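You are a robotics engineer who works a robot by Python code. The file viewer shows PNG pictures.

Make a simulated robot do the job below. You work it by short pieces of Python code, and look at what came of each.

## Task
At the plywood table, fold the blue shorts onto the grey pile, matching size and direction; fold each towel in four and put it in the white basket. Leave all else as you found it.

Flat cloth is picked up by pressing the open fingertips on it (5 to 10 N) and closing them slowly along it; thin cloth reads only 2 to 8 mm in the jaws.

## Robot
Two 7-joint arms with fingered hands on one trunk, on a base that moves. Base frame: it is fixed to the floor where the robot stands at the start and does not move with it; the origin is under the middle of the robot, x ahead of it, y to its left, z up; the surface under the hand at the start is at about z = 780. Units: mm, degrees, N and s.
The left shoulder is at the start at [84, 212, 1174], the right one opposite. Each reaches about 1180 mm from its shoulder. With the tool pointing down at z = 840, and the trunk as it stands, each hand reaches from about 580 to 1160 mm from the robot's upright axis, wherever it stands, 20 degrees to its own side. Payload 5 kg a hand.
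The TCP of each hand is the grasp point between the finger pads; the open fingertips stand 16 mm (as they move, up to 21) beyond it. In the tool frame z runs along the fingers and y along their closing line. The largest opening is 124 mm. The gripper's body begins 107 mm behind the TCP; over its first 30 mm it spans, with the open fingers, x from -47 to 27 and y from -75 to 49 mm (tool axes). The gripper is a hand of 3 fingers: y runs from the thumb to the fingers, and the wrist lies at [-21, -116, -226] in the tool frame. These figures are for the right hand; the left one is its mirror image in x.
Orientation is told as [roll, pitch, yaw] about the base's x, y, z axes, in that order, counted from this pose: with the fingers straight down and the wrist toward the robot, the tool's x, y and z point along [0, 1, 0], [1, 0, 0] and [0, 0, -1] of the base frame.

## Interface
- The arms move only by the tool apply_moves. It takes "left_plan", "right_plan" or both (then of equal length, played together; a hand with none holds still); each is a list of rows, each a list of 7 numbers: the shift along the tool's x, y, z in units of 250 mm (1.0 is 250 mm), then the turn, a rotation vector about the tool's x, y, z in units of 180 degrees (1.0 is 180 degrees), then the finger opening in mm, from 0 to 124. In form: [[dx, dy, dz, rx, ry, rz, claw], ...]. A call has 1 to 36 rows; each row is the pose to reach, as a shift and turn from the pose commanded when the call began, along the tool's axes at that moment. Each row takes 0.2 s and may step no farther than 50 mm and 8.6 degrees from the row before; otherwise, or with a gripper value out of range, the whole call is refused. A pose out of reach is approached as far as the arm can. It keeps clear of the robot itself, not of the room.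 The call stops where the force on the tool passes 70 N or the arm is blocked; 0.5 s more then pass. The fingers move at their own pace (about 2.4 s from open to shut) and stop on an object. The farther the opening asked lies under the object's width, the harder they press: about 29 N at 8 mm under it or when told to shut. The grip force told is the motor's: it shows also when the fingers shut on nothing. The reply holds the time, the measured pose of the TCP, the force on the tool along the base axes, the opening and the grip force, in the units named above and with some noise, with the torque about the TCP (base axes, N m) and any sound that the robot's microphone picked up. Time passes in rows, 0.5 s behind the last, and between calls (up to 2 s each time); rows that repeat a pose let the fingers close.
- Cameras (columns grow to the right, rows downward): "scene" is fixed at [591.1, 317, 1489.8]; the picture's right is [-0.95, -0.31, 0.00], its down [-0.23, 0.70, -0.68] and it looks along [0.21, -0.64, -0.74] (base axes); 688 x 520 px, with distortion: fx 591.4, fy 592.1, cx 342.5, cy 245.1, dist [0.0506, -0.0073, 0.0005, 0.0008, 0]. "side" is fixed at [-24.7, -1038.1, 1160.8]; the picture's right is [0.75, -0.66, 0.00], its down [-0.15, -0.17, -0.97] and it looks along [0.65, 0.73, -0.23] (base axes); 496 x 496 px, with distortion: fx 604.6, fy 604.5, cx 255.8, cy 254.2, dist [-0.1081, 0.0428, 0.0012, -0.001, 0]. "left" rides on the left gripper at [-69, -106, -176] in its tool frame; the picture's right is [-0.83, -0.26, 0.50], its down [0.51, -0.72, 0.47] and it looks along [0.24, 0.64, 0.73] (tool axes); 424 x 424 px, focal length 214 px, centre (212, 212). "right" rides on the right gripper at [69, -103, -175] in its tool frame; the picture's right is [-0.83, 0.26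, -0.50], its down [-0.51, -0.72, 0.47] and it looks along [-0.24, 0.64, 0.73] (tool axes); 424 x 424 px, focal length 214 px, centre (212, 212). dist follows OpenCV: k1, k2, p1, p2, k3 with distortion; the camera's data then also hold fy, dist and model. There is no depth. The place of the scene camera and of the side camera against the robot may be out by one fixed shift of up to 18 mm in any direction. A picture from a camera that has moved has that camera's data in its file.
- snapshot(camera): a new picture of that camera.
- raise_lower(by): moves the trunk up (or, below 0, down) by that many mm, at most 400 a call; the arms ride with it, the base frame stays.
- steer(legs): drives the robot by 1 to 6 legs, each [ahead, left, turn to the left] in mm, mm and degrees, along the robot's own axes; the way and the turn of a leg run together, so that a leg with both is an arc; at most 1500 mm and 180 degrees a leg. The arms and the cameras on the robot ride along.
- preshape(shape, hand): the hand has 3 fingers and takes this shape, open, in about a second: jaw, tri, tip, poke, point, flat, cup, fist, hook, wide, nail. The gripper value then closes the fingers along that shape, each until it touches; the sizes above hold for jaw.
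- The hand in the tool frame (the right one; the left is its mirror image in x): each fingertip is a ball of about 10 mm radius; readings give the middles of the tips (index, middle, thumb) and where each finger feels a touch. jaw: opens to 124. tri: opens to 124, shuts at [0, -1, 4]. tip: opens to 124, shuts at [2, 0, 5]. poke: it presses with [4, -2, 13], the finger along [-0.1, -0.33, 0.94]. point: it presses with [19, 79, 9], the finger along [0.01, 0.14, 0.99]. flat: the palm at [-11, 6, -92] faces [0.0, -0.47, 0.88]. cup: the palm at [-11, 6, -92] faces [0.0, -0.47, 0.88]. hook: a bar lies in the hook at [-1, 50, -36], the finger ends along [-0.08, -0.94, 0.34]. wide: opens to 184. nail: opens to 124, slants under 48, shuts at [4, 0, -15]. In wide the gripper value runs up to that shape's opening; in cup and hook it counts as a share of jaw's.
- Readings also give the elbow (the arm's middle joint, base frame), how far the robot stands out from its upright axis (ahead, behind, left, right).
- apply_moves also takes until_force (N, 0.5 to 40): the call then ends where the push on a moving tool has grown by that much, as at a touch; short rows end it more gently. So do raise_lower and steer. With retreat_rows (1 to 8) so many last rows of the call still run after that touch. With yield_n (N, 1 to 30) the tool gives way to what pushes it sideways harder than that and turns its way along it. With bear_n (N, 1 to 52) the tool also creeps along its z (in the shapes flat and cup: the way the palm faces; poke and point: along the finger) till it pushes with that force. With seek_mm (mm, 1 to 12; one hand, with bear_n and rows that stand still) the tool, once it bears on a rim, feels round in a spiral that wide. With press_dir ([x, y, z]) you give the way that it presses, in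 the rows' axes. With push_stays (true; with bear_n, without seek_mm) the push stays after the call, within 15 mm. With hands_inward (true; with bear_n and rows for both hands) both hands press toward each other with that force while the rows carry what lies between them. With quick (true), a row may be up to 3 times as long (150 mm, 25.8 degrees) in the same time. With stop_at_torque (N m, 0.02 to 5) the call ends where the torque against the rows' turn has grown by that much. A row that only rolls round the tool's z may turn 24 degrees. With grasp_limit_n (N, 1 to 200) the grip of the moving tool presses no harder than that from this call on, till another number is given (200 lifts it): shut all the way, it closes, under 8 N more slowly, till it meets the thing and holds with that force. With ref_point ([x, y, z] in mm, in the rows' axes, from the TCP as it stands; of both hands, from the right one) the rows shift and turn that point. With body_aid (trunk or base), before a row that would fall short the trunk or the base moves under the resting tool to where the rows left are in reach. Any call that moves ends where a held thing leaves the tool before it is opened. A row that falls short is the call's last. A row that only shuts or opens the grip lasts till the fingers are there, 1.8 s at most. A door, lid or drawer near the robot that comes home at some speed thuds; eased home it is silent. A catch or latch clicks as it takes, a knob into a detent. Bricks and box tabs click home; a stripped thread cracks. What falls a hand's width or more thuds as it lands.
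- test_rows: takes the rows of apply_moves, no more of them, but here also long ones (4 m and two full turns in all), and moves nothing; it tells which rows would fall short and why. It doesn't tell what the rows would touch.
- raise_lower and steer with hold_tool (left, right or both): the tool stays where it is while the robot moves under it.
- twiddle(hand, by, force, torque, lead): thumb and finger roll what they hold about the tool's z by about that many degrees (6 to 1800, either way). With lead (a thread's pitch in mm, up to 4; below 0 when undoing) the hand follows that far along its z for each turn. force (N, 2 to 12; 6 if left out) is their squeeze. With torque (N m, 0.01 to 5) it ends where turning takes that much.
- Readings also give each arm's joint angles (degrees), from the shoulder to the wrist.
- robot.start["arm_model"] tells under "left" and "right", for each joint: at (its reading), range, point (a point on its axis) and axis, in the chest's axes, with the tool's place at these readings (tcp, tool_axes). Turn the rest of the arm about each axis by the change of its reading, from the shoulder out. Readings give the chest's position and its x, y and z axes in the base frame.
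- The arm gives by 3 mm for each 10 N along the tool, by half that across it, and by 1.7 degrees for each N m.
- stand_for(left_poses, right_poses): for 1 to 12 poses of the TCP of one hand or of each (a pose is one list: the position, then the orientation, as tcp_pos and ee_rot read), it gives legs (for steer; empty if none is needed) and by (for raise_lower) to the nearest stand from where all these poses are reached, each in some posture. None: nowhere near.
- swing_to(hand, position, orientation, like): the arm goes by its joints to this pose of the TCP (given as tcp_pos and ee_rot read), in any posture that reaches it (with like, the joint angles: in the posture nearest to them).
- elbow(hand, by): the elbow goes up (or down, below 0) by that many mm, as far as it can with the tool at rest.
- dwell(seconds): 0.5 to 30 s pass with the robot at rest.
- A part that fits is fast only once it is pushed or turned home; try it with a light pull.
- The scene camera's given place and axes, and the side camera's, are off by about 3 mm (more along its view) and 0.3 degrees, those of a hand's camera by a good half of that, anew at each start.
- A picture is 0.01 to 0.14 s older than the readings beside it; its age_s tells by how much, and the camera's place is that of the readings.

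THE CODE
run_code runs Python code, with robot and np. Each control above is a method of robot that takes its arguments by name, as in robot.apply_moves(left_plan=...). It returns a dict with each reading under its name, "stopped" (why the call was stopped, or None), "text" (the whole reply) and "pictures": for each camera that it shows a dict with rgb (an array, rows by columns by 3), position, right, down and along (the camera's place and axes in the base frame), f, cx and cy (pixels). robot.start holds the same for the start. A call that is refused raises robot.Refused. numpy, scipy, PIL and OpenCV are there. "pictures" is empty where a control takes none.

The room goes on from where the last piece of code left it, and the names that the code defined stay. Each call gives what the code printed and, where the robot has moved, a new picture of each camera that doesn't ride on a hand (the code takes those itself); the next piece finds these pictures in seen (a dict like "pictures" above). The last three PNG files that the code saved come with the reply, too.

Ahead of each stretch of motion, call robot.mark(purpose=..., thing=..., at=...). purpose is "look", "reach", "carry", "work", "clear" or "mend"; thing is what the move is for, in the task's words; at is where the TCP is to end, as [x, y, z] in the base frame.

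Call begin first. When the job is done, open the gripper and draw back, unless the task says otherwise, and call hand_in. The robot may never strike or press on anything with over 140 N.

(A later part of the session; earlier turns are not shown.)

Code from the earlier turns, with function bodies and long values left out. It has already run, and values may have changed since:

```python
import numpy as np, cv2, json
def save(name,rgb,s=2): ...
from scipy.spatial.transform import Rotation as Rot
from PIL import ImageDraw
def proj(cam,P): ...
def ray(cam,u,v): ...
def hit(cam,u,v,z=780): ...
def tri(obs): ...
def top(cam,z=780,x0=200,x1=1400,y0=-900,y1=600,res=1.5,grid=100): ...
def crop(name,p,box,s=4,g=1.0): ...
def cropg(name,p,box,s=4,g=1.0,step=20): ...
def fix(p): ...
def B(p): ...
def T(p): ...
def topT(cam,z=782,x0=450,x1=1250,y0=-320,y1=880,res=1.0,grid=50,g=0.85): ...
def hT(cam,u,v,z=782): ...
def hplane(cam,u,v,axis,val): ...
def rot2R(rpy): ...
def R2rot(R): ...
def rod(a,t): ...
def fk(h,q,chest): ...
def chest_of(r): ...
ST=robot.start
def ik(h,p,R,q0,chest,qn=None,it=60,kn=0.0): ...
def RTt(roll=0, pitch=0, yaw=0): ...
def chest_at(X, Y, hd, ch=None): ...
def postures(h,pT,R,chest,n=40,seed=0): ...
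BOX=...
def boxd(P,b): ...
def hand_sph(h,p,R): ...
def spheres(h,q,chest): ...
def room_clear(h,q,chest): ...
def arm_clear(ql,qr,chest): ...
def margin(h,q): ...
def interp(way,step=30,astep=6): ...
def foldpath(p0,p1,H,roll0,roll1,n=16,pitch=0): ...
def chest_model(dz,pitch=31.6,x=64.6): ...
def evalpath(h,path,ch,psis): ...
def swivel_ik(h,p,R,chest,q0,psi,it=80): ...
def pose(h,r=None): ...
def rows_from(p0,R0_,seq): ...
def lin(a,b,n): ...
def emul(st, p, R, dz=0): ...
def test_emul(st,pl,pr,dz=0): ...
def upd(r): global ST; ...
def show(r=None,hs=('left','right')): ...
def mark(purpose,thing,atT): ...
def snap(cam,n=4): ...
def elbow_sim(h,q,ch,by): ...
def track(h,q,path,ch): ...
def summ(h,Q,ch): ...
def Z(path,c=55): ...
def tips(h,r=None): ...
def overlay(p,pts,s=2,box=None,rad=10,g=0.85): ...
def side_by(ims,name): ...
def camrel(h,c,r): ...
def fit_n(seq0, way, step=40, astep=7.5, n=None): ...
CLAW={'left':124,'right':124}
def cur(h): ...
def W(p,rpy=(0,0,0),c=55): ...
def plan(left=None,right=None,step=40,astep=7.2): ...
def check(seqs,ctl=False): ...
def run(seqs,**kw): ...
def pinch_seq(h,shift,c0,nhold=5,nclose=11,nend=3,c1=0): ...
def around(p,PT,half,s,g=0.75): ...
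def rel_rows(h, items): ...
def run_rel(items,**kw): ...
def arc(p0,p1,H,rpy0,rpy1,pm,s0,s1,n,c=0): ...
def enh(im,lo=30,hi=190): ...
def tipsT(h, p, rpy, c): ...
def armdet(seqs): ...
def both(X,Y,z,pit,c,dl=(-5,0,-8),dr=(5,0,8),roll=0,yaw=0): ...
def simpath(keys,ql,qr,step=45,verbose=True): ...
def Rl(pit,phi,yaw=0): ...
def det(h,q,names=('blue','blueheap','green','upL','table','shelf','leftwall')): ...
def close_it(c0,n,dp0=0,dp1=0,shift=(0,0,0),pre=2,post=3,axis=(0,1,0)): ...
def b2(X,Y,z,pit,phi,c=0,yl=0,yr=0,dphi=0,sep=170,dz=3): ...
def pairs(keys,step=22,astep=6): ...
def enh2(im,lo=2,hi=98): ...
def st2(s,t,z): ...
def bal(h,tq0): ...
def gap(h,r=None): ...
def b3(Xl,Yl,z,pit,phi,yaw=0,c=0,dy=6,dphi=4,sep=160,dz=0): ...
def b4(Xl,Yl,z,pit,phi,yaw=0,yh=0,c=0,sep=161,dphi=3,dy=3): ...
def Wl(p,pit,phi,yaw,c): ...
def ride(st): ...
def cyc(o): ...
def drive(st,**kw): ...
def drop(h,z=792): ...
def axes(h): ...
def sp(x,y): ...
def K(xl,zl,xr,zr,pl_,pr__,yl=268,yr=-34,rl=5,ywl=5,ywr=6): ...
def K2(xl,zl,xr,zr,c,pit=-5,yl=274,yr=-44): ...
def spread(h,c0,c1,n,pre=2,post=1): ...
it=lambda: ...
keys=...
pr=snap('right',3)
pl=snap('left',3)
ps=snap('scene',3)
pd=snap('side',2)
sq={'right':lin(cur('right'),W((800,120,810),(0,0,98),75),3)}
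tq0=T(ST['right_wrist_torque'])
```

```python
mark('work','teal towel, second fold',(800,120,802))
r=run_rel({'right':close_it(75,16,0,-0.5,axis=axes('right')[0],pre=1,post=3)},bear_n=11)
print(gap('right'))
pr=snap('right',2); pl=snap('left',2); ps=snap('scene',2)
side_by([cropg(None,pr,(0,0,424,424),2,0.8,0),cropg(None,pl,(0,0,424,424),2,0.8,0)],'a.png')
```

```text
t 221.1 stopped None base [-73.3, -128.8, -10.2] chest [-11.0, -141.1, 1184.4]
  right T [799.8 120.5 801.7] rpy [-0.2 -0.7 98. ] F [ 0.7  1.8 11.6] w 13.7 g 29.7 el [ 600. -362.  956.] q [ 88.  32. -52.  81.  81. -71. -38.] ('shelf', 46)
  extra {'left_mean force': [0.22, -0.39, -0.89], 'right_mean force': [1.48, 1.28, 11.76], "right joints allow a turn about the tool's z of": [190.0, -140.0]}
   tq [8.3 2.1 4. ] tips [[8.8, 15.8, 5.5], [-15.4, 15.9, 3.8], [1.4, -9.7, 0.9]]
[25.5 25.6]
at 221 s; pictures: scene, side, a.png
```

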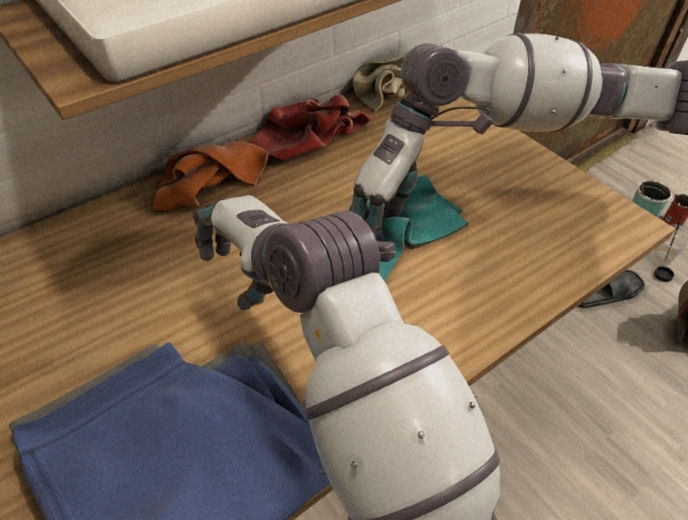

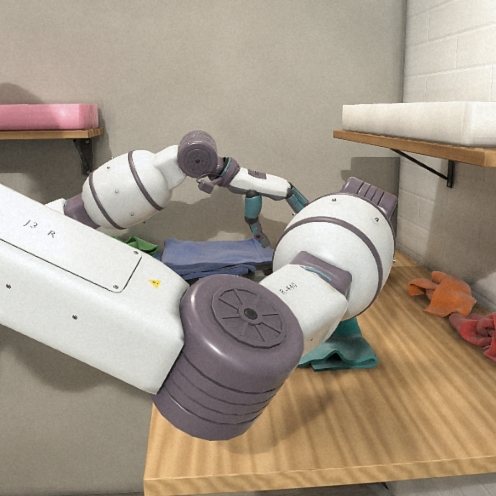

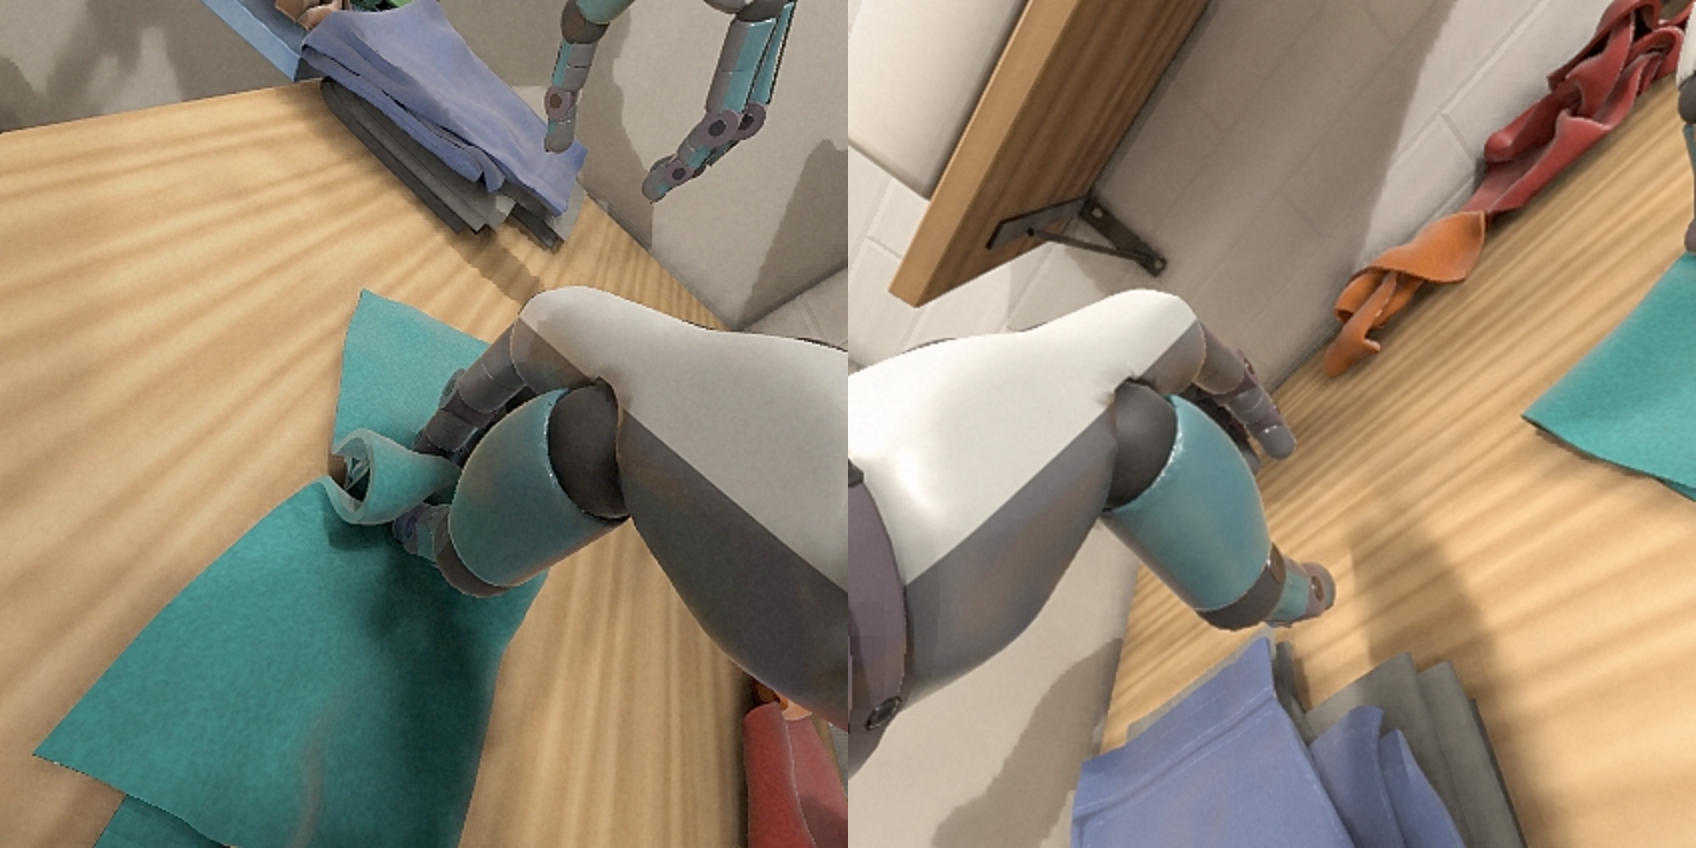

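```python
BOX0=dict(BOX)
del BOX['basket']
BOX.update({'bfloor':([915,-145,1120],[1175,450,1137]),'bfront':([912,-145,1131],[928,450,1192]),'bback':([1160,-145,1131],[1180,450,1192]),'bleft':([912,430,1131],[1180,450,1192]),'bright':([912,-147,1131],[1180,-126,1192])})
def room_clear(h,q,chest):
    P,r=spheres(h,q,chest); PT=T(P); out={}
    for k,b in BOX.items():
        d=boxd(PT,b)-r
        if k in('table','bfloor'): d=d[:-2]
        out[k]=d.min()
    k=min(out,key=out.get); return k,round(out[k])
def sim1(h,keys,q,ch,step=35,verbose=False):
    s=[keys[0]]; idx=[0]
    for a,b in zip(keys,keys[1:]):
        n=int(max(2,np.linalg.norm(b[0]-a[0])/step,np.degrees(Rot.from_matrix(b[1]@a[1].T).magnitude())/8)); s+=lin(a,b,n); idx.append(len(s)-1)
    Q,e=track(h,q,s,ch); print(' ',h,round(e),*summ(h,Q,ch),idx)
    if verbose:
        for i in idx: print('     ',T(s[i][0]).round(),'el',T(fk(h,Q[i],ch)[2][3]).round(),room_clear(h,Q[i],ch),Q[i].round())
    return Q
def chest_at(st,dz=0):
    c=ride(st)[1]; return (c[0]+[0,0,dz],c[1])
def hand_at(h,q,ch): 
    p,R,_,_=fk(h,q,ch); return (p,R,CLAW[h])
ch=chest_of(ST); qr=ST['right_joint angles']
up=[cur('right'),W((765,110,870),(0,-3,95),0),W((735,90,1010),(0,-12,85),0),W((715,60,1200),(0,-35,70),0),W((740,60,1400),(0,-45,65),0)]
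Q=sim1('right',up,qr,ch,verbose=True)
for st,dz in [((150,-80,25),0),((150,-80,25),150),((170,-30,20),0),((170,-30,20),150),((170,-80,35),0),((170,-80,35),150)]:
    c2=chest_at(st,0); print(st,dz,'start',T(hand_at('right',Q[-1],c2)[0]).round(), 'left',room_clear('left',np.array(ST['left_joint angles']),chest_at(st,dz)))
    c2=chest_at(st,dz)
    k=[hand_at('right',Q[-1],c2),W((1040,400,1390),(0,-40,80),0),W((1040,410,1325),(0,-35,85),0),W((1040,300,1215),(0,-35,88),0),W((1040,245,1165),(0,-35,88),0)]
    sim1('right',k,Q[-1],c2)
```

```text
right 0 margin 24 ('shelf', 39) at 1 end q [108.  41. -28. 110.  70. -65.  18.] el [ 636. -430. 1121.] [0, 2, 6, 11, 16]
      [800. 121. 802.] el [ 600. -362.  956.] ('shelf', 45) [ 88.  32. -52.  81.  81. -71. -38.]
      [765. 110. 870.] el [ 601. -394.  970.] ('shelf', 46) [ 88.  36. -50.  92.  81. -72. -28.]
      [ 735.   90. 1010.] el [ 604. -440. 1003.] ('bfront', 103) [ 90.  42. -43. 106.  81. -71. -10.]
      [ 715.   60. 1200.] el [ 596. -489. 1031.] ('bfront', 183) [ 91.  48. -30. 120.  72. -60.  13.]
      [ 740.   60. 1400.] el [ 636. -430. 1121.] ('bright', 244) [108.  41. -28. 110.  70. -65.  18.]
(150, -80, 25) 0 start [ 875.  130. 1400.] left ('blueheap', 2)
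  right 0 margin 30 ('bfront', -80) at 17 end q [101.  25. -31.  71.  92. -66. -36.] el [ 775. -232. 1048.] [0, 9, 11, 15, 17]
(150, -80, 25) 150 start [ 875.  130. 1400.] left ('bfront', -27)
  right 0 margin 34 ('bfront', -62) at 18 end q [ 90.  27. -33.  72.  94. -60. -45.] el [ 747. -255. 1121.] [0, 10, 12, 16, 18]
(170, -30, 20) 0 start [ 911.  116. 1400.] left ('blueheap', 1)
  right 0 margin 30 ('bfront', -79) at 16 end q [100.  24. -32.  74.  94. -67. -36.] el [ 778. -227. 1040.] [0, 8, 10, 14, 16]
(170, -30, 20) 150 start [ 911.  116. 1400.] left ('bleft', -38)
  right 0 margin 34 ('bfront', -65) at 18 end q [ 89.  26. -34.  76.  96. -61. -45.] el [ 746. -250. 1113.] [0, 10, 12, 16, 18]
(170, -80, 35) 0 start [ 848.  253. 1400.] left ('blueheap', 1)
  right 0 margin 34 ('bfront', -70) at 12 end q [ 94.  40. -26.  82.  93. -65. -30.] el [ 813. -251. 1029.] [0, 6, 8, 12, 14]
(170, -80, 35) 150 start [ 848.  253. 1400.] left ('upL', -38)
  right 0 margin 34 ('bfront', -67) at 16 end q [ 81.  41. -27.  84.  96. -56. -40.] el [ 780. -282. 1109.] [0, 8, 10, 14, 16]
at 221 s; pictures: none, as the robot has not moved
```

```python
q0=np.array([100,25,-31,71,92,-66,-36.])
def best_swivel(h,x,ch,q0,psis=range(40,131,10)):
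    out=[]; q=q0
    for psi in psis:
        q,e,pts=swivel_ik(h,x[0],x[1],ch,q,psi,it=60)
        if e<3: out.append((psi,room_clear(h,q,ch)[1],margin(h,q),round(T(pts[3])[2]),q))
    return out
for st,dz in [((14,-147,25),0),((14,-147,25),190),((150,-100,25),0),((150,-100,25),100),((150,-100,25),190)]:
    c2=chest_at(st,dz)
    for Yf in (245,20):
      for pit,yw in ((-35,88),(-20,88),(-5,88)):
        o=best_swivel('right',W((1040,Yf,1165),(0,pit,yw),0),c2,q0)
        print(st,dz,Yf,pit,[(a[0],a[1],a[2]) for a in o if a[1]>0 and a[2]>3])
```

```text
(14, -147, 25) 0 245 -35 []
(14, -147, 25) 0 245 -20 []
(14, -147, 25) 0 245 -5 []
(14, -147, 25) 0 20 -35 [(40, 24, 38), (50, 24, 38), (60, 24, 37), (70, 24, 26), (80, 24, 16), (90, 24, 5)]
(14, -147, 25) 0 20 -20 [(40, 35, 30), (50, 42, 30), (60, 49, 30), (70, 53, 30), (80, 53, 30), (90, 53, 20), (100, 53, 10)]
(14, -147, 25) 0 20 -5 []
(14, -147, 25) 190 245 -35 []
(14, -147, 25) 190 245 -20 []
(14, -147, 25) 190 245 -5 []
(14, -147, 25) 190 20 -35 [(40, 24, 39), (50, 24, 39), (60, 24, 36), (70, 24, 26), (80, 24, 15), (90, 24, 4)]
(14, -147, 25) 190 20 -20 [(40, 53, 37), (50, 53, 38), (60, 53, 38), (70, 53, 38), (80, 53, 32), (90, 53, 21), (100, 53, 10)]
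(14, -147, 25) 190 20 -5 [(40, 56, 31), (50, 56, 32), (60, 56, 32), (70, 56, 32), (80, 56, 32), (90, 56, 32), (100, 56, 26), (110, 56, 16), (120, 56, 5)]
(150, -100, 25) 0 245 -35 []
(150, -100, 25) 0 245 -20 [(80, 9, 43), (90, 31, 34), (100, 46, 22), (110, 56, 10)]
(150, -100, 25) 0 245 -5 [(60, 10, 35), (70, 26, 39), (80, 43, 39), (90, 56, 35), (100, 56, 30), (110, 56, 23), (120, 56, 12)]
(150, -100, 25) 0 20 -35 [(40, 24, 41), (50, 24, 48), (60, 24, 43), (70, 24, 33), (80, 24, 22), (90, 24, 10)]
(150, -100, 25) 0 20 -20 [(40, 27, 29), (50, 40, 36), (60, 53, 42), (70, 53, 45), (80, 53, 36), (90, 53, 26), (100, 53, 15)]
(150, -100, 25) 0 20 -5 [(40, 10, 17), (50, 29, 23), (60, 48, 29), (70, 56, 35), (80, 56, 38), (90, 56, 30), (100, 56, 22), (110, 56, 14), (120, 56, 7)]
(150, -100, 25) 100 245 -35 [(90, 9, 17)]
(150, -100, 25) 100 245 -20 [(70, 14, 54), (80, 35, 47), (90, 52, 36), (100, 56, 24), (110, 56, 10)]
(150, -100, 25) 100 245 -5 [(40, 3, 30), (50, 16, 35), (60, 31, 40), (70, 49, 45), (80, 56, 47), (90, 56, 41), (100, 56, 36), (110, 56, 26), (120, 56, 14)]
(150, -100, 25) 100 20 -35 [(40, 24, 44), (50, 24, 50), (60, 24, 44), (70, 24, 34), (80, 24, 23), (90, 24, 10)]
(150, -100, 25) 100 20 -20 [(40, 36, 33), (50, 50, 39), (60, 53, 46), (70, 53, 49), (80, 53, 39), (90, 53, 29), (100, 53, 17), (110, 53, 4)]
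(150, -100, 25) 100 20 -5 [(40, 24, 21), (50, 44, 27), (60, 56, 34), (70, 56, 40), (80, 56, 46), (90, 56, 38), (100, 56, 29), (110, 56, 21), (120, 56, 9)]
(150, -100, 25) 190 245 -35 [(80, 10, 29), (90, 29, 14)]
(150, -100, 25) 190 245 -20 [(50, 4, 48), (60, 20, 52), (70, 37, 54), (80, 54, 48), (90, 56, 36), (100, 56, 24), (110, 56, 9)]
(150, -100, 25) 190 245 -5 [(40, 26, 34), (50, 39, 39), (60, 55, 44), (70, 56, 49), (80, 56, 50), (90, 56, 47), (100, 56, 39), (110, 56, 27), (120, 56, 15)]
(150, -100, 25) 190 20 -35 [(40, 24, 46), (50, 24, 52), (60, 24, 45), (70, 24, 35), (80, 24, 23), (90, 24, 10)]
(150, -100, 25) 190 20 -20 [(40, 45, 36), (50, 53, 43), (60, 53, 49), (70, 53, 51), (80, 53, 41), (90, 53, 30), (100, 53, 18), (110, 53, 4)]
(150, -100, 25) 190 20 -5 [(40, 39, 25), (50, 56, 32), (60, 56, 38), (70, 56, 45), (80, 56, 51), (90, 56, 46), (100, 56, 36), (110, 56, 24), (120, 56, 11)]
at 221 s; pictures: none, as the robot has not moved
```

```python
sq=plan(right=[W((775,115,865),(0,0,97),0),W((745,100,960),(0,-3,92),0),W((730,90,1040),(0,-8,88),0)],step=22); check(sq)
mark('work','teal towel, second fold',(730,90,1040))
r=run(sq); print(gap('right'))
pr=snap('right',1); pl=snap('left',1); ps=snap('scene',1); pd=snap('side',1)
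side_by([cropg(None,pr,(0,0,424,424),2,0.8,0),cropg(None,pl,(0,0,424,424),2,0.8,0)],'a.png')
side_by([around(ps,(730,90,940),110,4),around(pd,(730,90,940),110,4)],'b.png')
```

```text
right 15 err 0 margin 38 ('shelf', 32) at 2 end q [ 95.  40. -44. 103.  83. -77. -11.] el [ 618. -419. 1027.]
arms 147
t 224.5 stopped None base [-73.3, -128.8, -10.2] chest [-10.3, -141.3, 1184.1]
  right T [ 730.5   90.  1034.6] rpy [ 0.1 -7.8 87.9] F [0.1 0.4 0. ] w 10.7 g 29.4 el [ 618. -418. 1022.] q [ 95.  39. -43. 103.  83. -77. -11.] ('bfront', 105)
  extra {"right joints allow a turn about the tool's z of": [200.0, -160.0]}
[25.5 24.7]
at 225 s; pictures: scene, side, a.png, b.png
```

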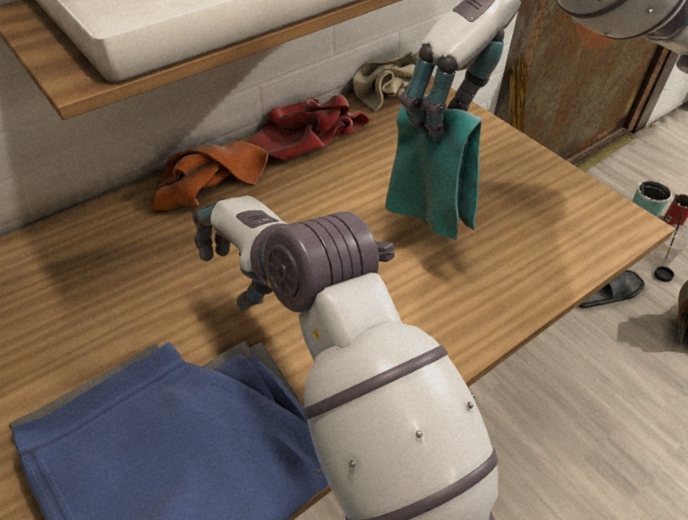

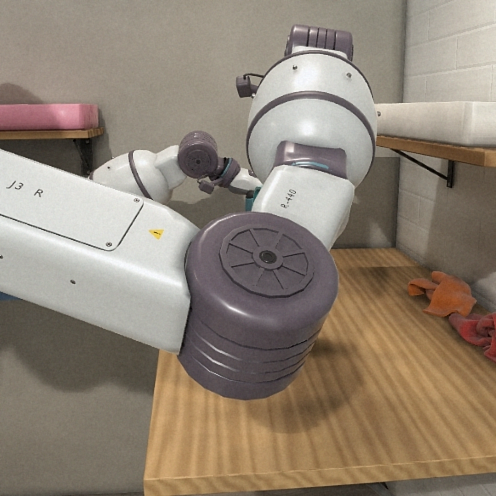

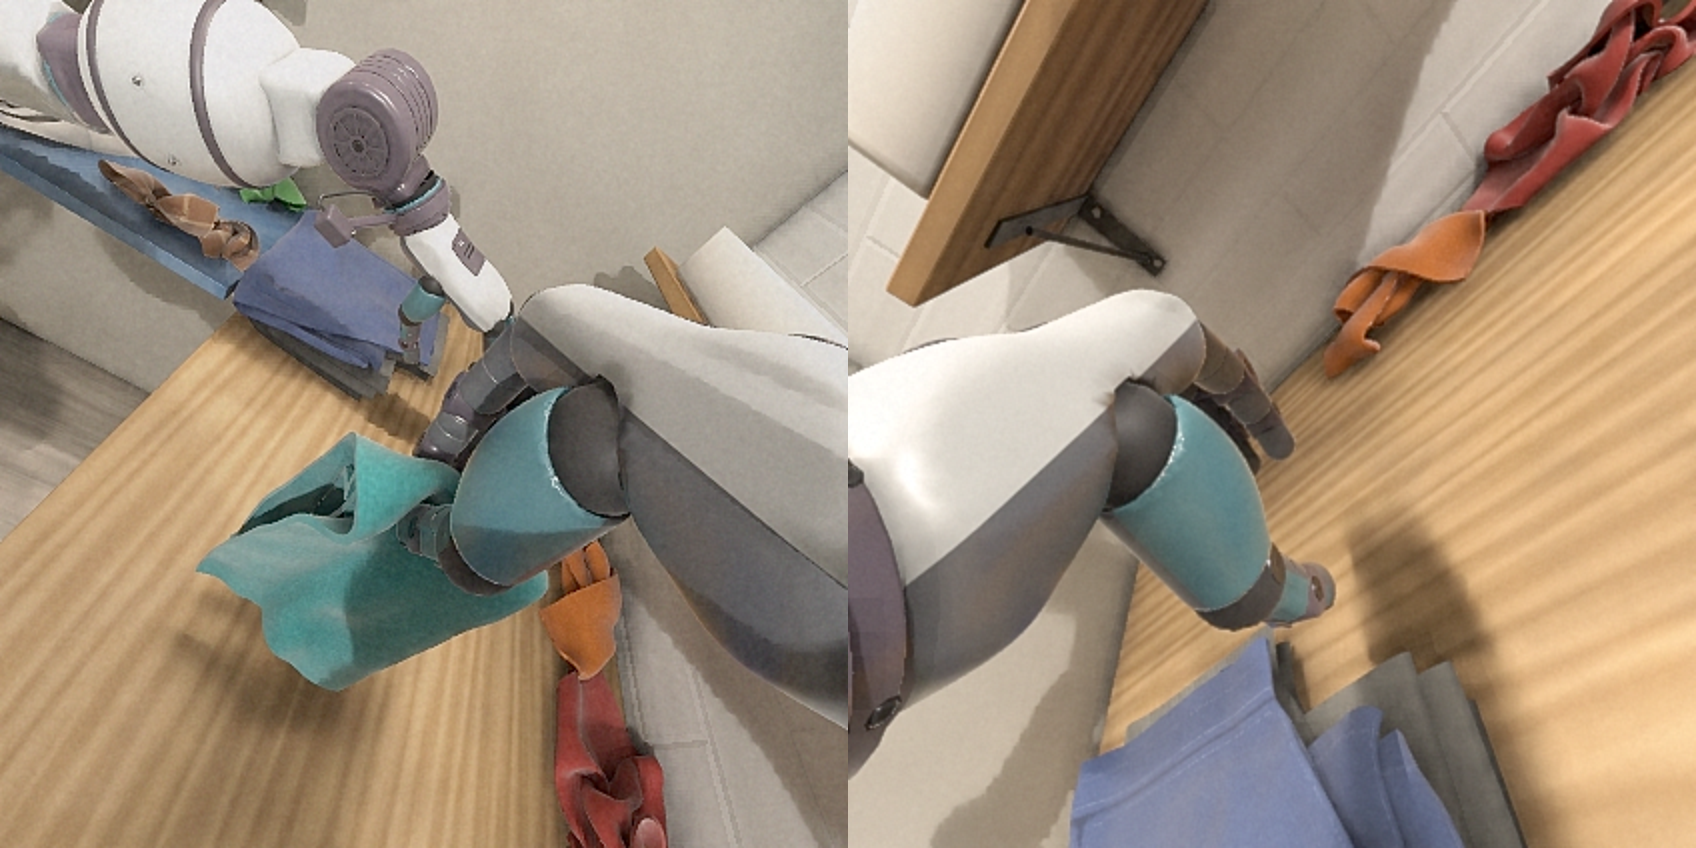

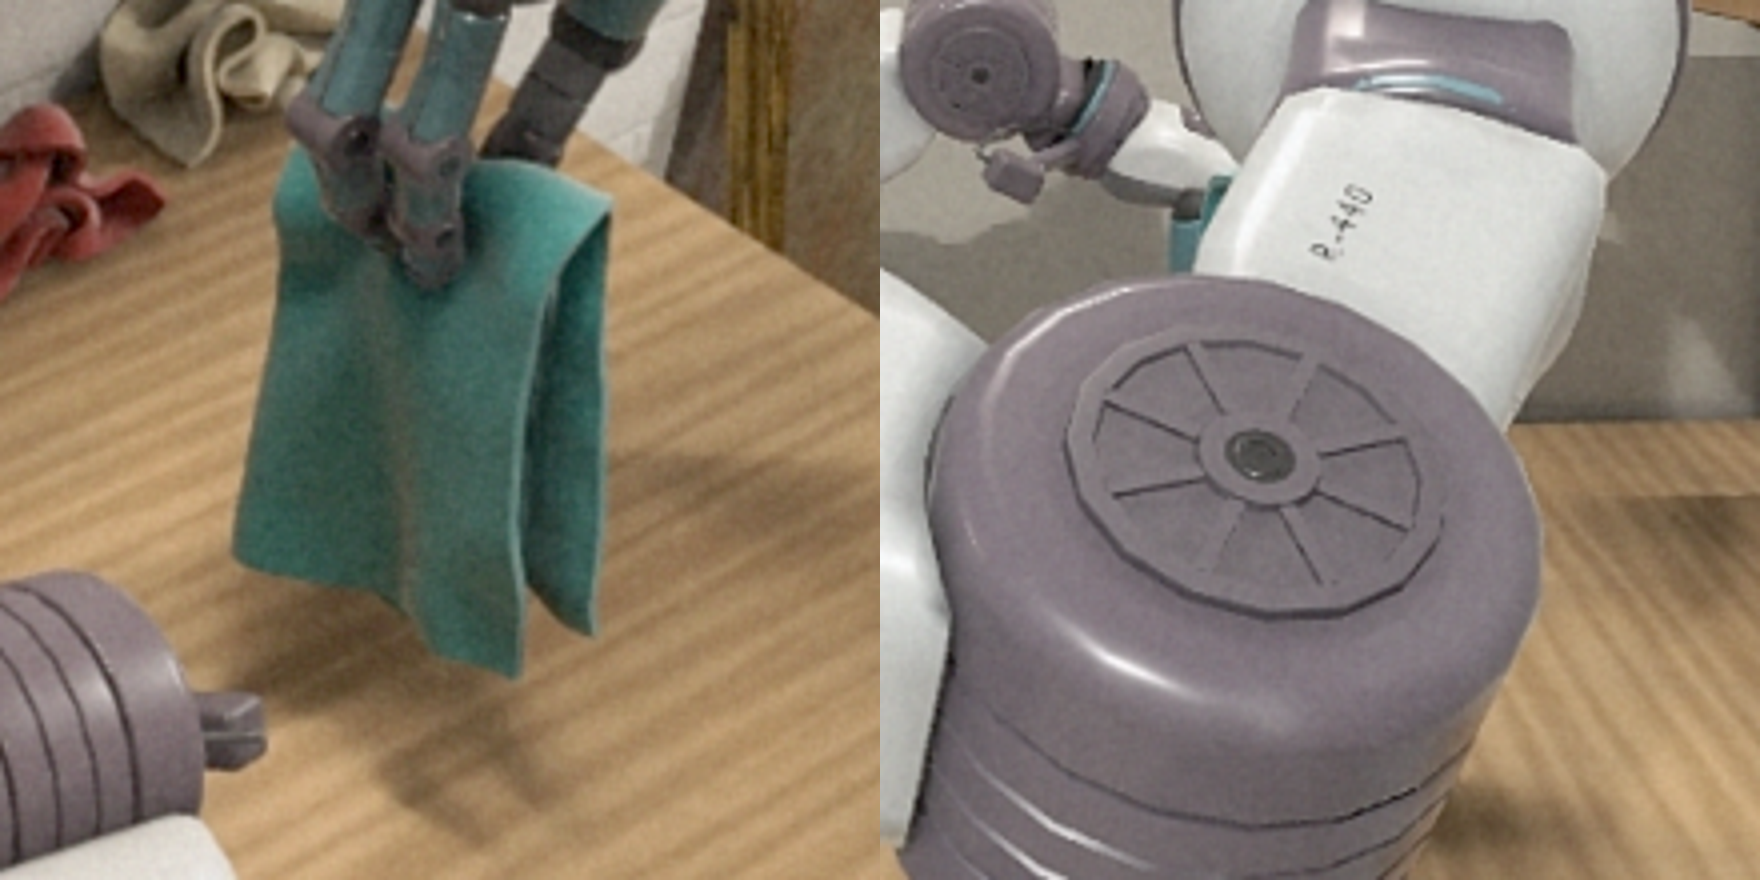

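```python
pr=snap('right',1); ps=snap('scene',1)
side_by([cropg(None,pr,(80,190,290,360),5,0.55,20),cropg(None,ps,(375,85,495,250),5,0.55,10)],'a.png')
ql,qr=ST['left_joint angles'],ST['right_joint angles']; ch=chest_of(ST)
upR=[cur('right'),W((730,70,1200),(0,-25,78),0),W((790,90,1400),(0,-35,72),0)]
Q=sim1('right',upR,qr,ch,verbose=True)
upL=[cur('left'),W((790,270,880),(8,-28,-5),60)]
QL=sim1('left',upL,ql,ch,verbose=True)
for st in [(110,-50,20),(110,-20,15),(110,0,12),(80,0,15),(80,-40,22),(130,-40,15),(60,20,15)]:
    c2=chest_at(st); print(st,'left',T(hand_at('left',QL[-1],c2)[0]).round(),T(fk('left',QL[-1],c2)[2][3]).round(),room_clear('left',QL[-1],c2))
    for Yf in (160,200):
        k=[hand_at('right',Q[-1],c2),W((1030,Yf+160,1385),(0,-25,84),0),W((1030,Yf+165,1320),(0,-22,86),0),W((1030,Yf+60,1215),(0,-22,88),0),W((1030,Yf,1165),(0,-22,88),0)]
        sim1('right',k,Q[-1],c2)
```

```text
right 0 margin 34 ('bfront', 105) at 0 end q [115.  35. -32.  93.  80. -73.   3.] el [ 651. -375. 1160.] [0, 4, 9]
      [ 731.   90. 1035.] el [ 618. -418. 1022.] ('bfront', 105) [ 95.  39. -43. 103.  83. -77. -11.]
      [ 730.   70. 1200.] el [ 621. -446. 1057.] ('bfront', 167) [ 98.  43. -33. 110.  82. -71.   2.]
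      [ 790.   90. 1400.] el [ 651. -375. 1160.] ('bright', 204) [115.  35. -32.  93.  80. -73.   3.]
  left 0 margin 42 ('blueheap', 34) at 0 end q [ 69.  25. -34. 102.  24. -55.  13.] el [188. 370. 843.] [0, 3]
      [776. 400. 903.] el [191. 428. 907.] ('blueheap', 34) [ 78.  32. -34.  95.  35. -63.   3.]
      [790. 270. 880.] el [188. 370. 843.] ('blue', 43) [ 69.  25. -34. 102.  24. -55.  13.]
(110, -50, 20) left [918. 301. 880.] [327. 451. 843.] ('blueheap', -19)
  right 0 margin 16 ('bfront', -43) at 14 end q [108.  25. -35.  63.  92. -80. -40.] el [ 732. -248. 1102.] [0, 6, 8, 12, 14]
  right 1488 margin 1 ('backwall', 86) at 8 end q [ 169.  -22.  -34.    3.   90. -109. -171.] el [ 449.   56. 1515.] [0, 7, 9, 13, 15]
(110, -20, 15) left [946. 259. 880.] [370. 460. 843.] ('blueheap', -28)
  right 1404 margin 1 ('backwall', 78) at 8 end q [ 169.  -22.  -31.    3.   94. -108. -171.] el [ 457.   55. 1516.] [0, 7, 9, 13, 15]
  right 29 margin 1 ('bfront', -35) at 16 end q [111.  17. -37.  57.  92. -79. -42.] el [ 719. -204. 1117.] [0, 8, 10, 14, 16]
(110, 0, 12) left [959. 235. 880.] [395. 466. 843.] ('blueheap', -33)
  right 1360 margin 1 ('backwall', 74) at 10 end q [ 169.  -22.  -36.    3.   91. -107. -171.] el [ 460.   59. 1514.] [0, 8, 10, 14, 16]
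  right 32 margin 1 ('bfront', -32) at 17 end q [112.  15. -37.  55.  92. -80. -44.] el [ 710. -193. 1121.] [0, 9, 11, 15, 17]
(80, 0, 15) left [916. 279. 880.] [340. 480. 843.] ('blueheap', -47)
  right 33 margin 1 ('bfront', -25) at 15 end q [112.  20. -36.  52.  94. -83. -48.] el [ 690. -205. 1129.] [0, 7, 9, 13, 15]
  right 46 margin 1 ('bfront', -22) at 16 end q [114.  16. -37.  49.  92. -81. -48.] el [ 691. -176. 1137.] [0, 8, 10, 14, 16]
(80, -40, 22) left [876. 339. 880.] [280. 468. 843.] ('blueheap', -35)
  right 22 margin 12 ('bfront', -34) at 14 end q [110.  27. -35.  57.  93. -81. -44.] el [ 710. -228. 1116.] [0, 6, 8, 12, 14]
  right 39 margin 1 ('bfront', -31) at 15 end q [112.  23. -36.  54.  92. -79. -44.] el [ 712. -199. 1124.] [0, 7, 9, 13, 15]
(130, -40, 15) left [966. 239. 880.] [390. 440. 843.] ('blueheap', -8)
  right 0 margin 20 ('bfront', -45) at 15 end q [109.  20. -37.  64.  92. -80. -39.] el [ 736. -252. 1100.] [0, 7, 9, 13, 15]
  right 1411 margin 1 ('backwall', 83) at 9 end q [ 169.  -22.  -34.    3.   91. -108. -171.] el [ 477.   36. 1515.] [0, 8, 10, 14, 16]
(60, 20, 15) left [896. 299. 880.] [320. 500. 843.] ('blueheap', -60)
  right 44 margin 4 ('bfront', -15) at 15 end q [114.  20. -36.  46.  94. -84. -52.] el [ 672. -183. 1145.] [0, 7, 9, 13, 15]
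  right 58 margin 2 ('bfront', -11) at 16 end q [116.  16. -37.  43.  94. -82. -52.] el [ 672. -155. 1154.] [0, 8, 10, 14, 16]
at 226 s; pictures: a.png
```

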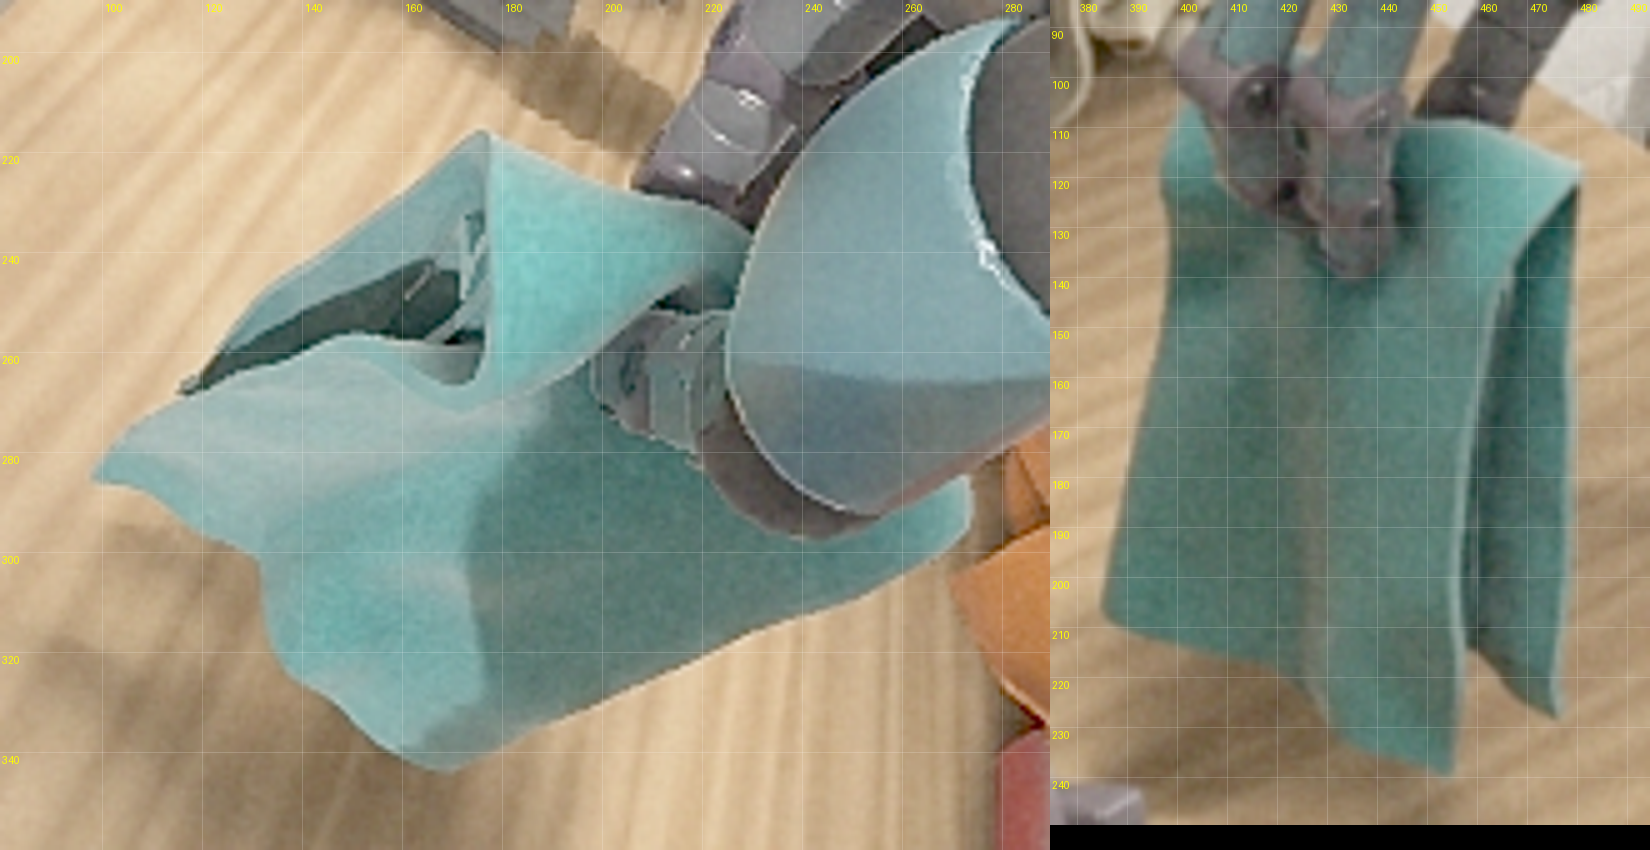

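```python
q0=np.array([110,25,-31,71,92,-76,-36.]); q0l=np.array(ST['left_joint angles'])
def ok(o,c=22,m=8): 
    a=[x[0] for x in o if x[1]>=c and x[2]>=m]; return (a[0],a[-1]) if a else None
Yf=205
for dz in (0,120):
  for st in [(150,-110,25),(170,-110,25),(170,-80,25),(170,-110,32),(170,-80,18),(190,-110,25)]:
    c2=chest_at(st,dz)
    r1=ok(best_swivel('right',W((1030,Yf+160,1335),(0,-30,84),0),c2,q0))
    r2=ok(best_swivel('right',W((1030,Yf,1165),(0,-20,88),0),c2,q0))
    l1=ok(best_swivel('left',W((960,260,850),(8,-28,-5),0),c2,q0l,range(0,100,10)))
    l2=ok(best_swivel('left',W((1060,235,797),(0,-8,0),0),c2,q0l,range(0,100,10)),c=10)
    print(st,dz,r1,r2,l1,l2)
```

```text
(150, -110, 25) 0 (40, 100) (90, 110) (30, 80) (0, 90)
(170, -110, 25) 0 (40, 110) (90, 110) (30, 70) (10, 90)
(170, -80, 25) 0 (40, 100) (90, 110) (70, 70) (20, 90)
(170, -110, 32) 0 (50, 110) (90, 110) (20, 80) (10, 90)
(170, -80, 18) 0 (40, 100) (90, 110) (70, 70) (30, 90)
(190, -110, 25) 0 (40, 110) (90, 110) (30, 70) (30, 90)
(150, -110, 25) 120 (40, 100) (80, 110) (0, 70) (0, 90)
(170, -110, 25) 120 (40, 110) (80, 110) (0, 70) (0, 90)
(170, -80, 25) 120 (40, 100) (80, 110) (0, 60) (0, 90)
(170, -110, 32) 120 (40, 110) (80, 110) (0, 70) (0, 90)
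(170, -80, 18) 120 (40, 100) (80, 110) (0, 60) (0, 90)
(190, -110, 25) 120 (40, 110) (80, 110) (0, 70) (0, 90)
at 226 s; pictures: none, as the robot has not moved
```

```python
def psi_of(h,q,ch):
    _,_,pts,_=fk(h,np.array(q,float),ch); s,e,w=pts[1],pts[3],pts[5]; sg=1 if h=='left' else -1
    n=(w-s)/np.linalg.norm(w-s); dn=np.array([0,0,-1.]); dn=dn-n*(dn@n); dn/=np.linalg.norm(dn); out=sg*np.cross(n,dn)
    v=e-s; v=v-n*(v@n); return round(np.degrees(np.arctan2(v@out,v@dn)))
S4=(150,-110,25)
ql,qr=ST['left_joint angles'],ST['right_joint angles']; ch=chest_of(ST); c2=chest_at(S4)
print(psi_of('left',ql,ch),psi_of('right',qr,ch))
upR=[cur('right'),W((740,80,1200),(0,-22,82),0),W((800,130,1395),(0,-32,80),0)]
Q=sim1('right',upR,qr,ch); print(psi_of('right',Q[-1],ch))
upL=[cur('left'),W((815,250,880),(8,-22,-5),60)]
QL=sim1('left',upL,ql,ch); print(psi_of('left',QL[-1],ch),T(hand_at('left',QL[-1],c2)[0]).round(),room_clear('left',QL[-1],c2))
for by in (120,160,200,240):
    q=elbow_sim('right',Q[-1],ch,by); print(by,psi_of('right',q,ch),q.round())
    k=[hand_at('right',q,c2),W((1030,250,1385),(0,-32,84),0),W((1030,Yf+160,1335),(0,-28,85),0),W((1030,Yf+60,1215),(0,-22,88),0),W((1030,Yf,1165),(0,-20,88),0),W((1030,Yf-50,1165),(0,-20,88),0)]
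    QQ=sim1('right',k,q,c2); print('   psi end',psi_of('right',QQ[-1],c2))
```

```text
46 56
  right 0 margin 38 ('bfront', 105) at 0 end q [118.  30. -33.  84.  86. -75.  -7.] el [ 656. -329. 1176.] [0, 4, 10]
41
  left 0 margin 45 ('blueheap', 34) at 0 end q [ 75.  22. -37.  98.  25. -62.  12.] el [233. 359. 862.] [0, 4]
40 [950. 290. 880.] ('pile', 30)
120 75 [139.  43. -73.  84. 113. -52. -11.]
  right 0 margin 31 ('bright', 7) at 13 end q [125.  40. -74.  72. 117. -59. -35.] el [ 783. -363. 1204.] [0, 3, 6, 10, 12, 14]
   psi end 76
160 84 [147.  44. -85.  84. 122. -46. -15.]
  right 0 margin 23 ('bfront', 23) at 12 end q [131.  41. -85.  72. 126. -55. -39.] el [ 777. -371. 1239.] [0, 3, 6, 10, 12, 14]
   psi end 85
200 94 [156.  44. -99.  84. 133. -41. -20.]
  right 0 margin 14 ('bfront', 40) at 12 end q [138.  41. -97.  72. 136. -50. -43.] el [ 770. -374. 1277.] [0, 3, 6, 10, 12, 14]
   psi end 94
240 103 [ 164.   42. -111.   84.  146.  -37.  -28.]
  right 0 margin 6 ('bfront', 55) at 12 end q [ 144.   40. -109.   72.  147.  -47.  -49.] el [ 761. -371. 1313.] [0, 3, 6, 10, 12, 14]
   psi end 103
at 226 s; pictures: none, as the robot has not moved
```

```python
sq=pairs([(W((797,320,892),(11,-20,-5),60),W((740,80,1200),(0,-22,82),0)),(W((815,250,880),(8,-22,-5),60),W((800,130,1395),(0,-32,80),0))],step=28); check(sq)
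mark('carry','teal towel to the white basket',(800,130,1395))
r=run(sq); print(gap('right'),psi_of('right',ST['right_joint angles'],chest_of(ST)))
pr=snap('right',2); pl=snap('left',3); pd=snap('side',2)
side_by([cropg(None,pr,(0,0,424,424),2,1.0,0),cropg(None,pl,(0,0,424,424),2,0.8,0)],'a.png')
```

```text
left 14 err 0 margin 45 ('blueheap', 35) at 0 end q [ 75.  22. -37.  98.  25. -62.  12.] el [233. 359. 862.]
right 14 err 0 margin 38 ('bfront', 114) at 0 end q [118.  30. -33.  84.  86. -75.  -7.] el [ 656. -329. 1176.]
arms 169
t 229.0 stopped None base [-73.3, -128.7, -10.2] chest [-10.1, -141.1, 1184.2]
  left T [815.1 250.  879.1] rpy [  8.1 -21.9  -5. ] F [ 0.6  0.  -1.1] w 60.7 g 0.1 el [234. 357. 861.] q [ 74.  22. -37.  98.  25. -62.  12.] ('blue', 64)
  right T [ 800.2  130.5 1394.9] rpy [  0.  -31.9  79.9] F [0.5 0.1 0. ] w 10.4 g 28.8 el [ 656. -328. 1176.] q [118.  30. -33.  84.  86. -75.  -6.] ('bright', 181)
  extra {"left joints allow a turn about the tool's z of": [200.0, -140.0], "right joints allow a turn about the tool's z of": [200.0, -90.0]}
[25.3 25.1] 41
at 230 s; pictures: scene, side, a.png
```

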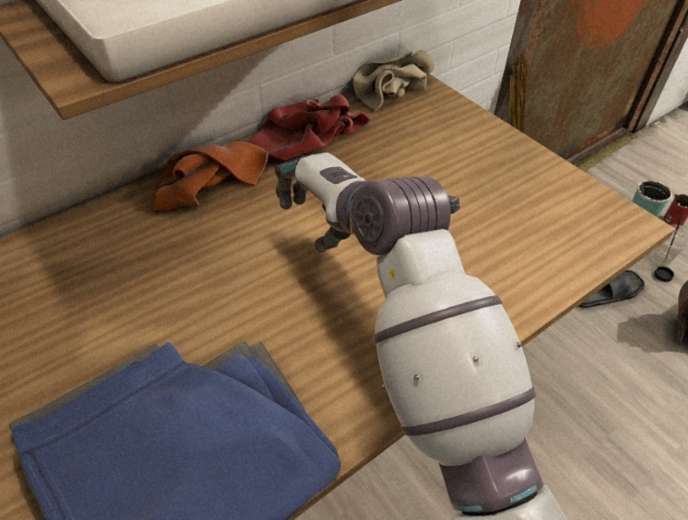

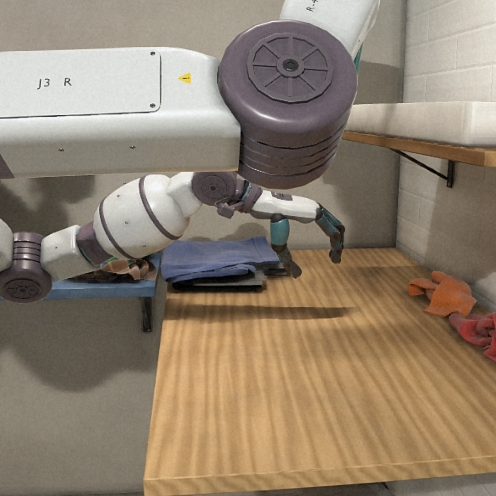

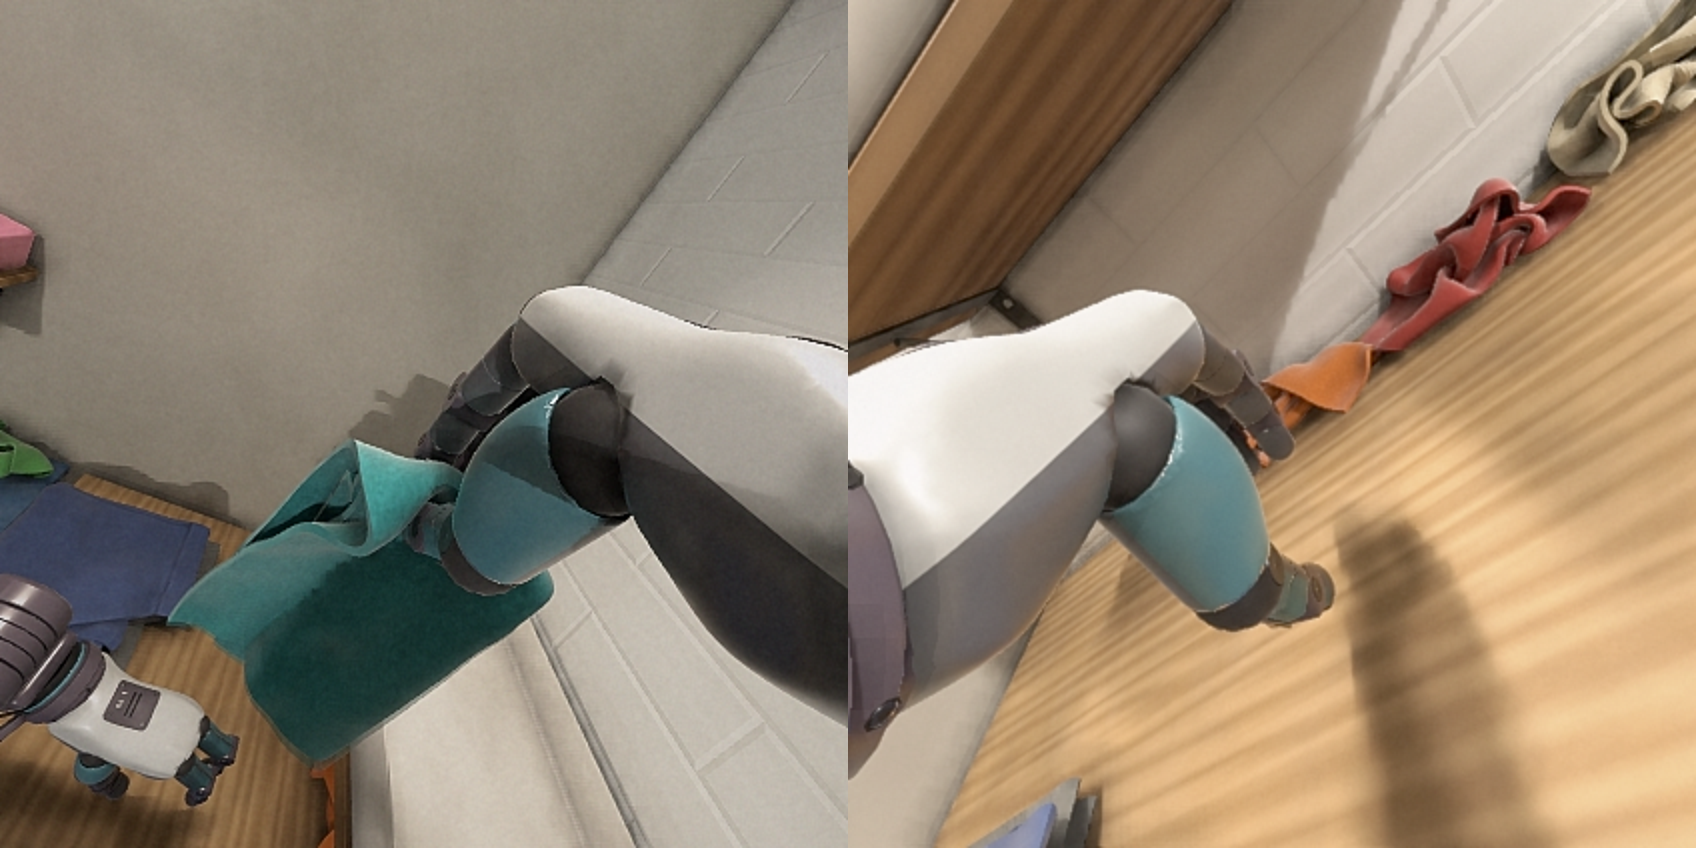

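```python
ps=snap('scene',4)
def wire(p,polys,box,s,g=1.6):
    im=cropg(None,p,box,s,g,0); d=ImageDraw.Draw(im)
    for poly,col in polys:
        pts=[]
        for a,b in zip(poly,poly[1:]+poly[:1]):
            for f in np.linspace(0,1,25): pts.append(np.array(a)*(1-f)+np.array(b)*f)
        P=B(np.array(pts)); okk=(P-p['position'])@np.array(p['along'])>30
        for (u,v),o in zip(proj(p,P),okk):
            if o: x=(u-box[0]+.5)*s; y=(v-box[1]+.5)*s; d.ellipse([x-1.5,y-1.5,x+1.5,y+1.5],fill=col)
    return im
def rect(x0,x1,y0,y1,z): return [(x0,y0,z),(x1,y0,z),(x1,y1,z),(x0,y1,z)]
polys=[(rect(915,1175,-140,445,1190),'red'),(rect(925,1165,-130,435,1135),'blue')]
side_by([wire(pr,polys,(150,270,380,424),4),wire(ps,polys,(0,0,300,130),3)],'a.png')
side_by([wire(pd,polys,(330,80,496,190),6,1.3)],'b.png')
print(T(pr['position']))
```

```text
[ 699.9  -34.7 1485. ]
at 230 s; pictures: a.png, b.png
```

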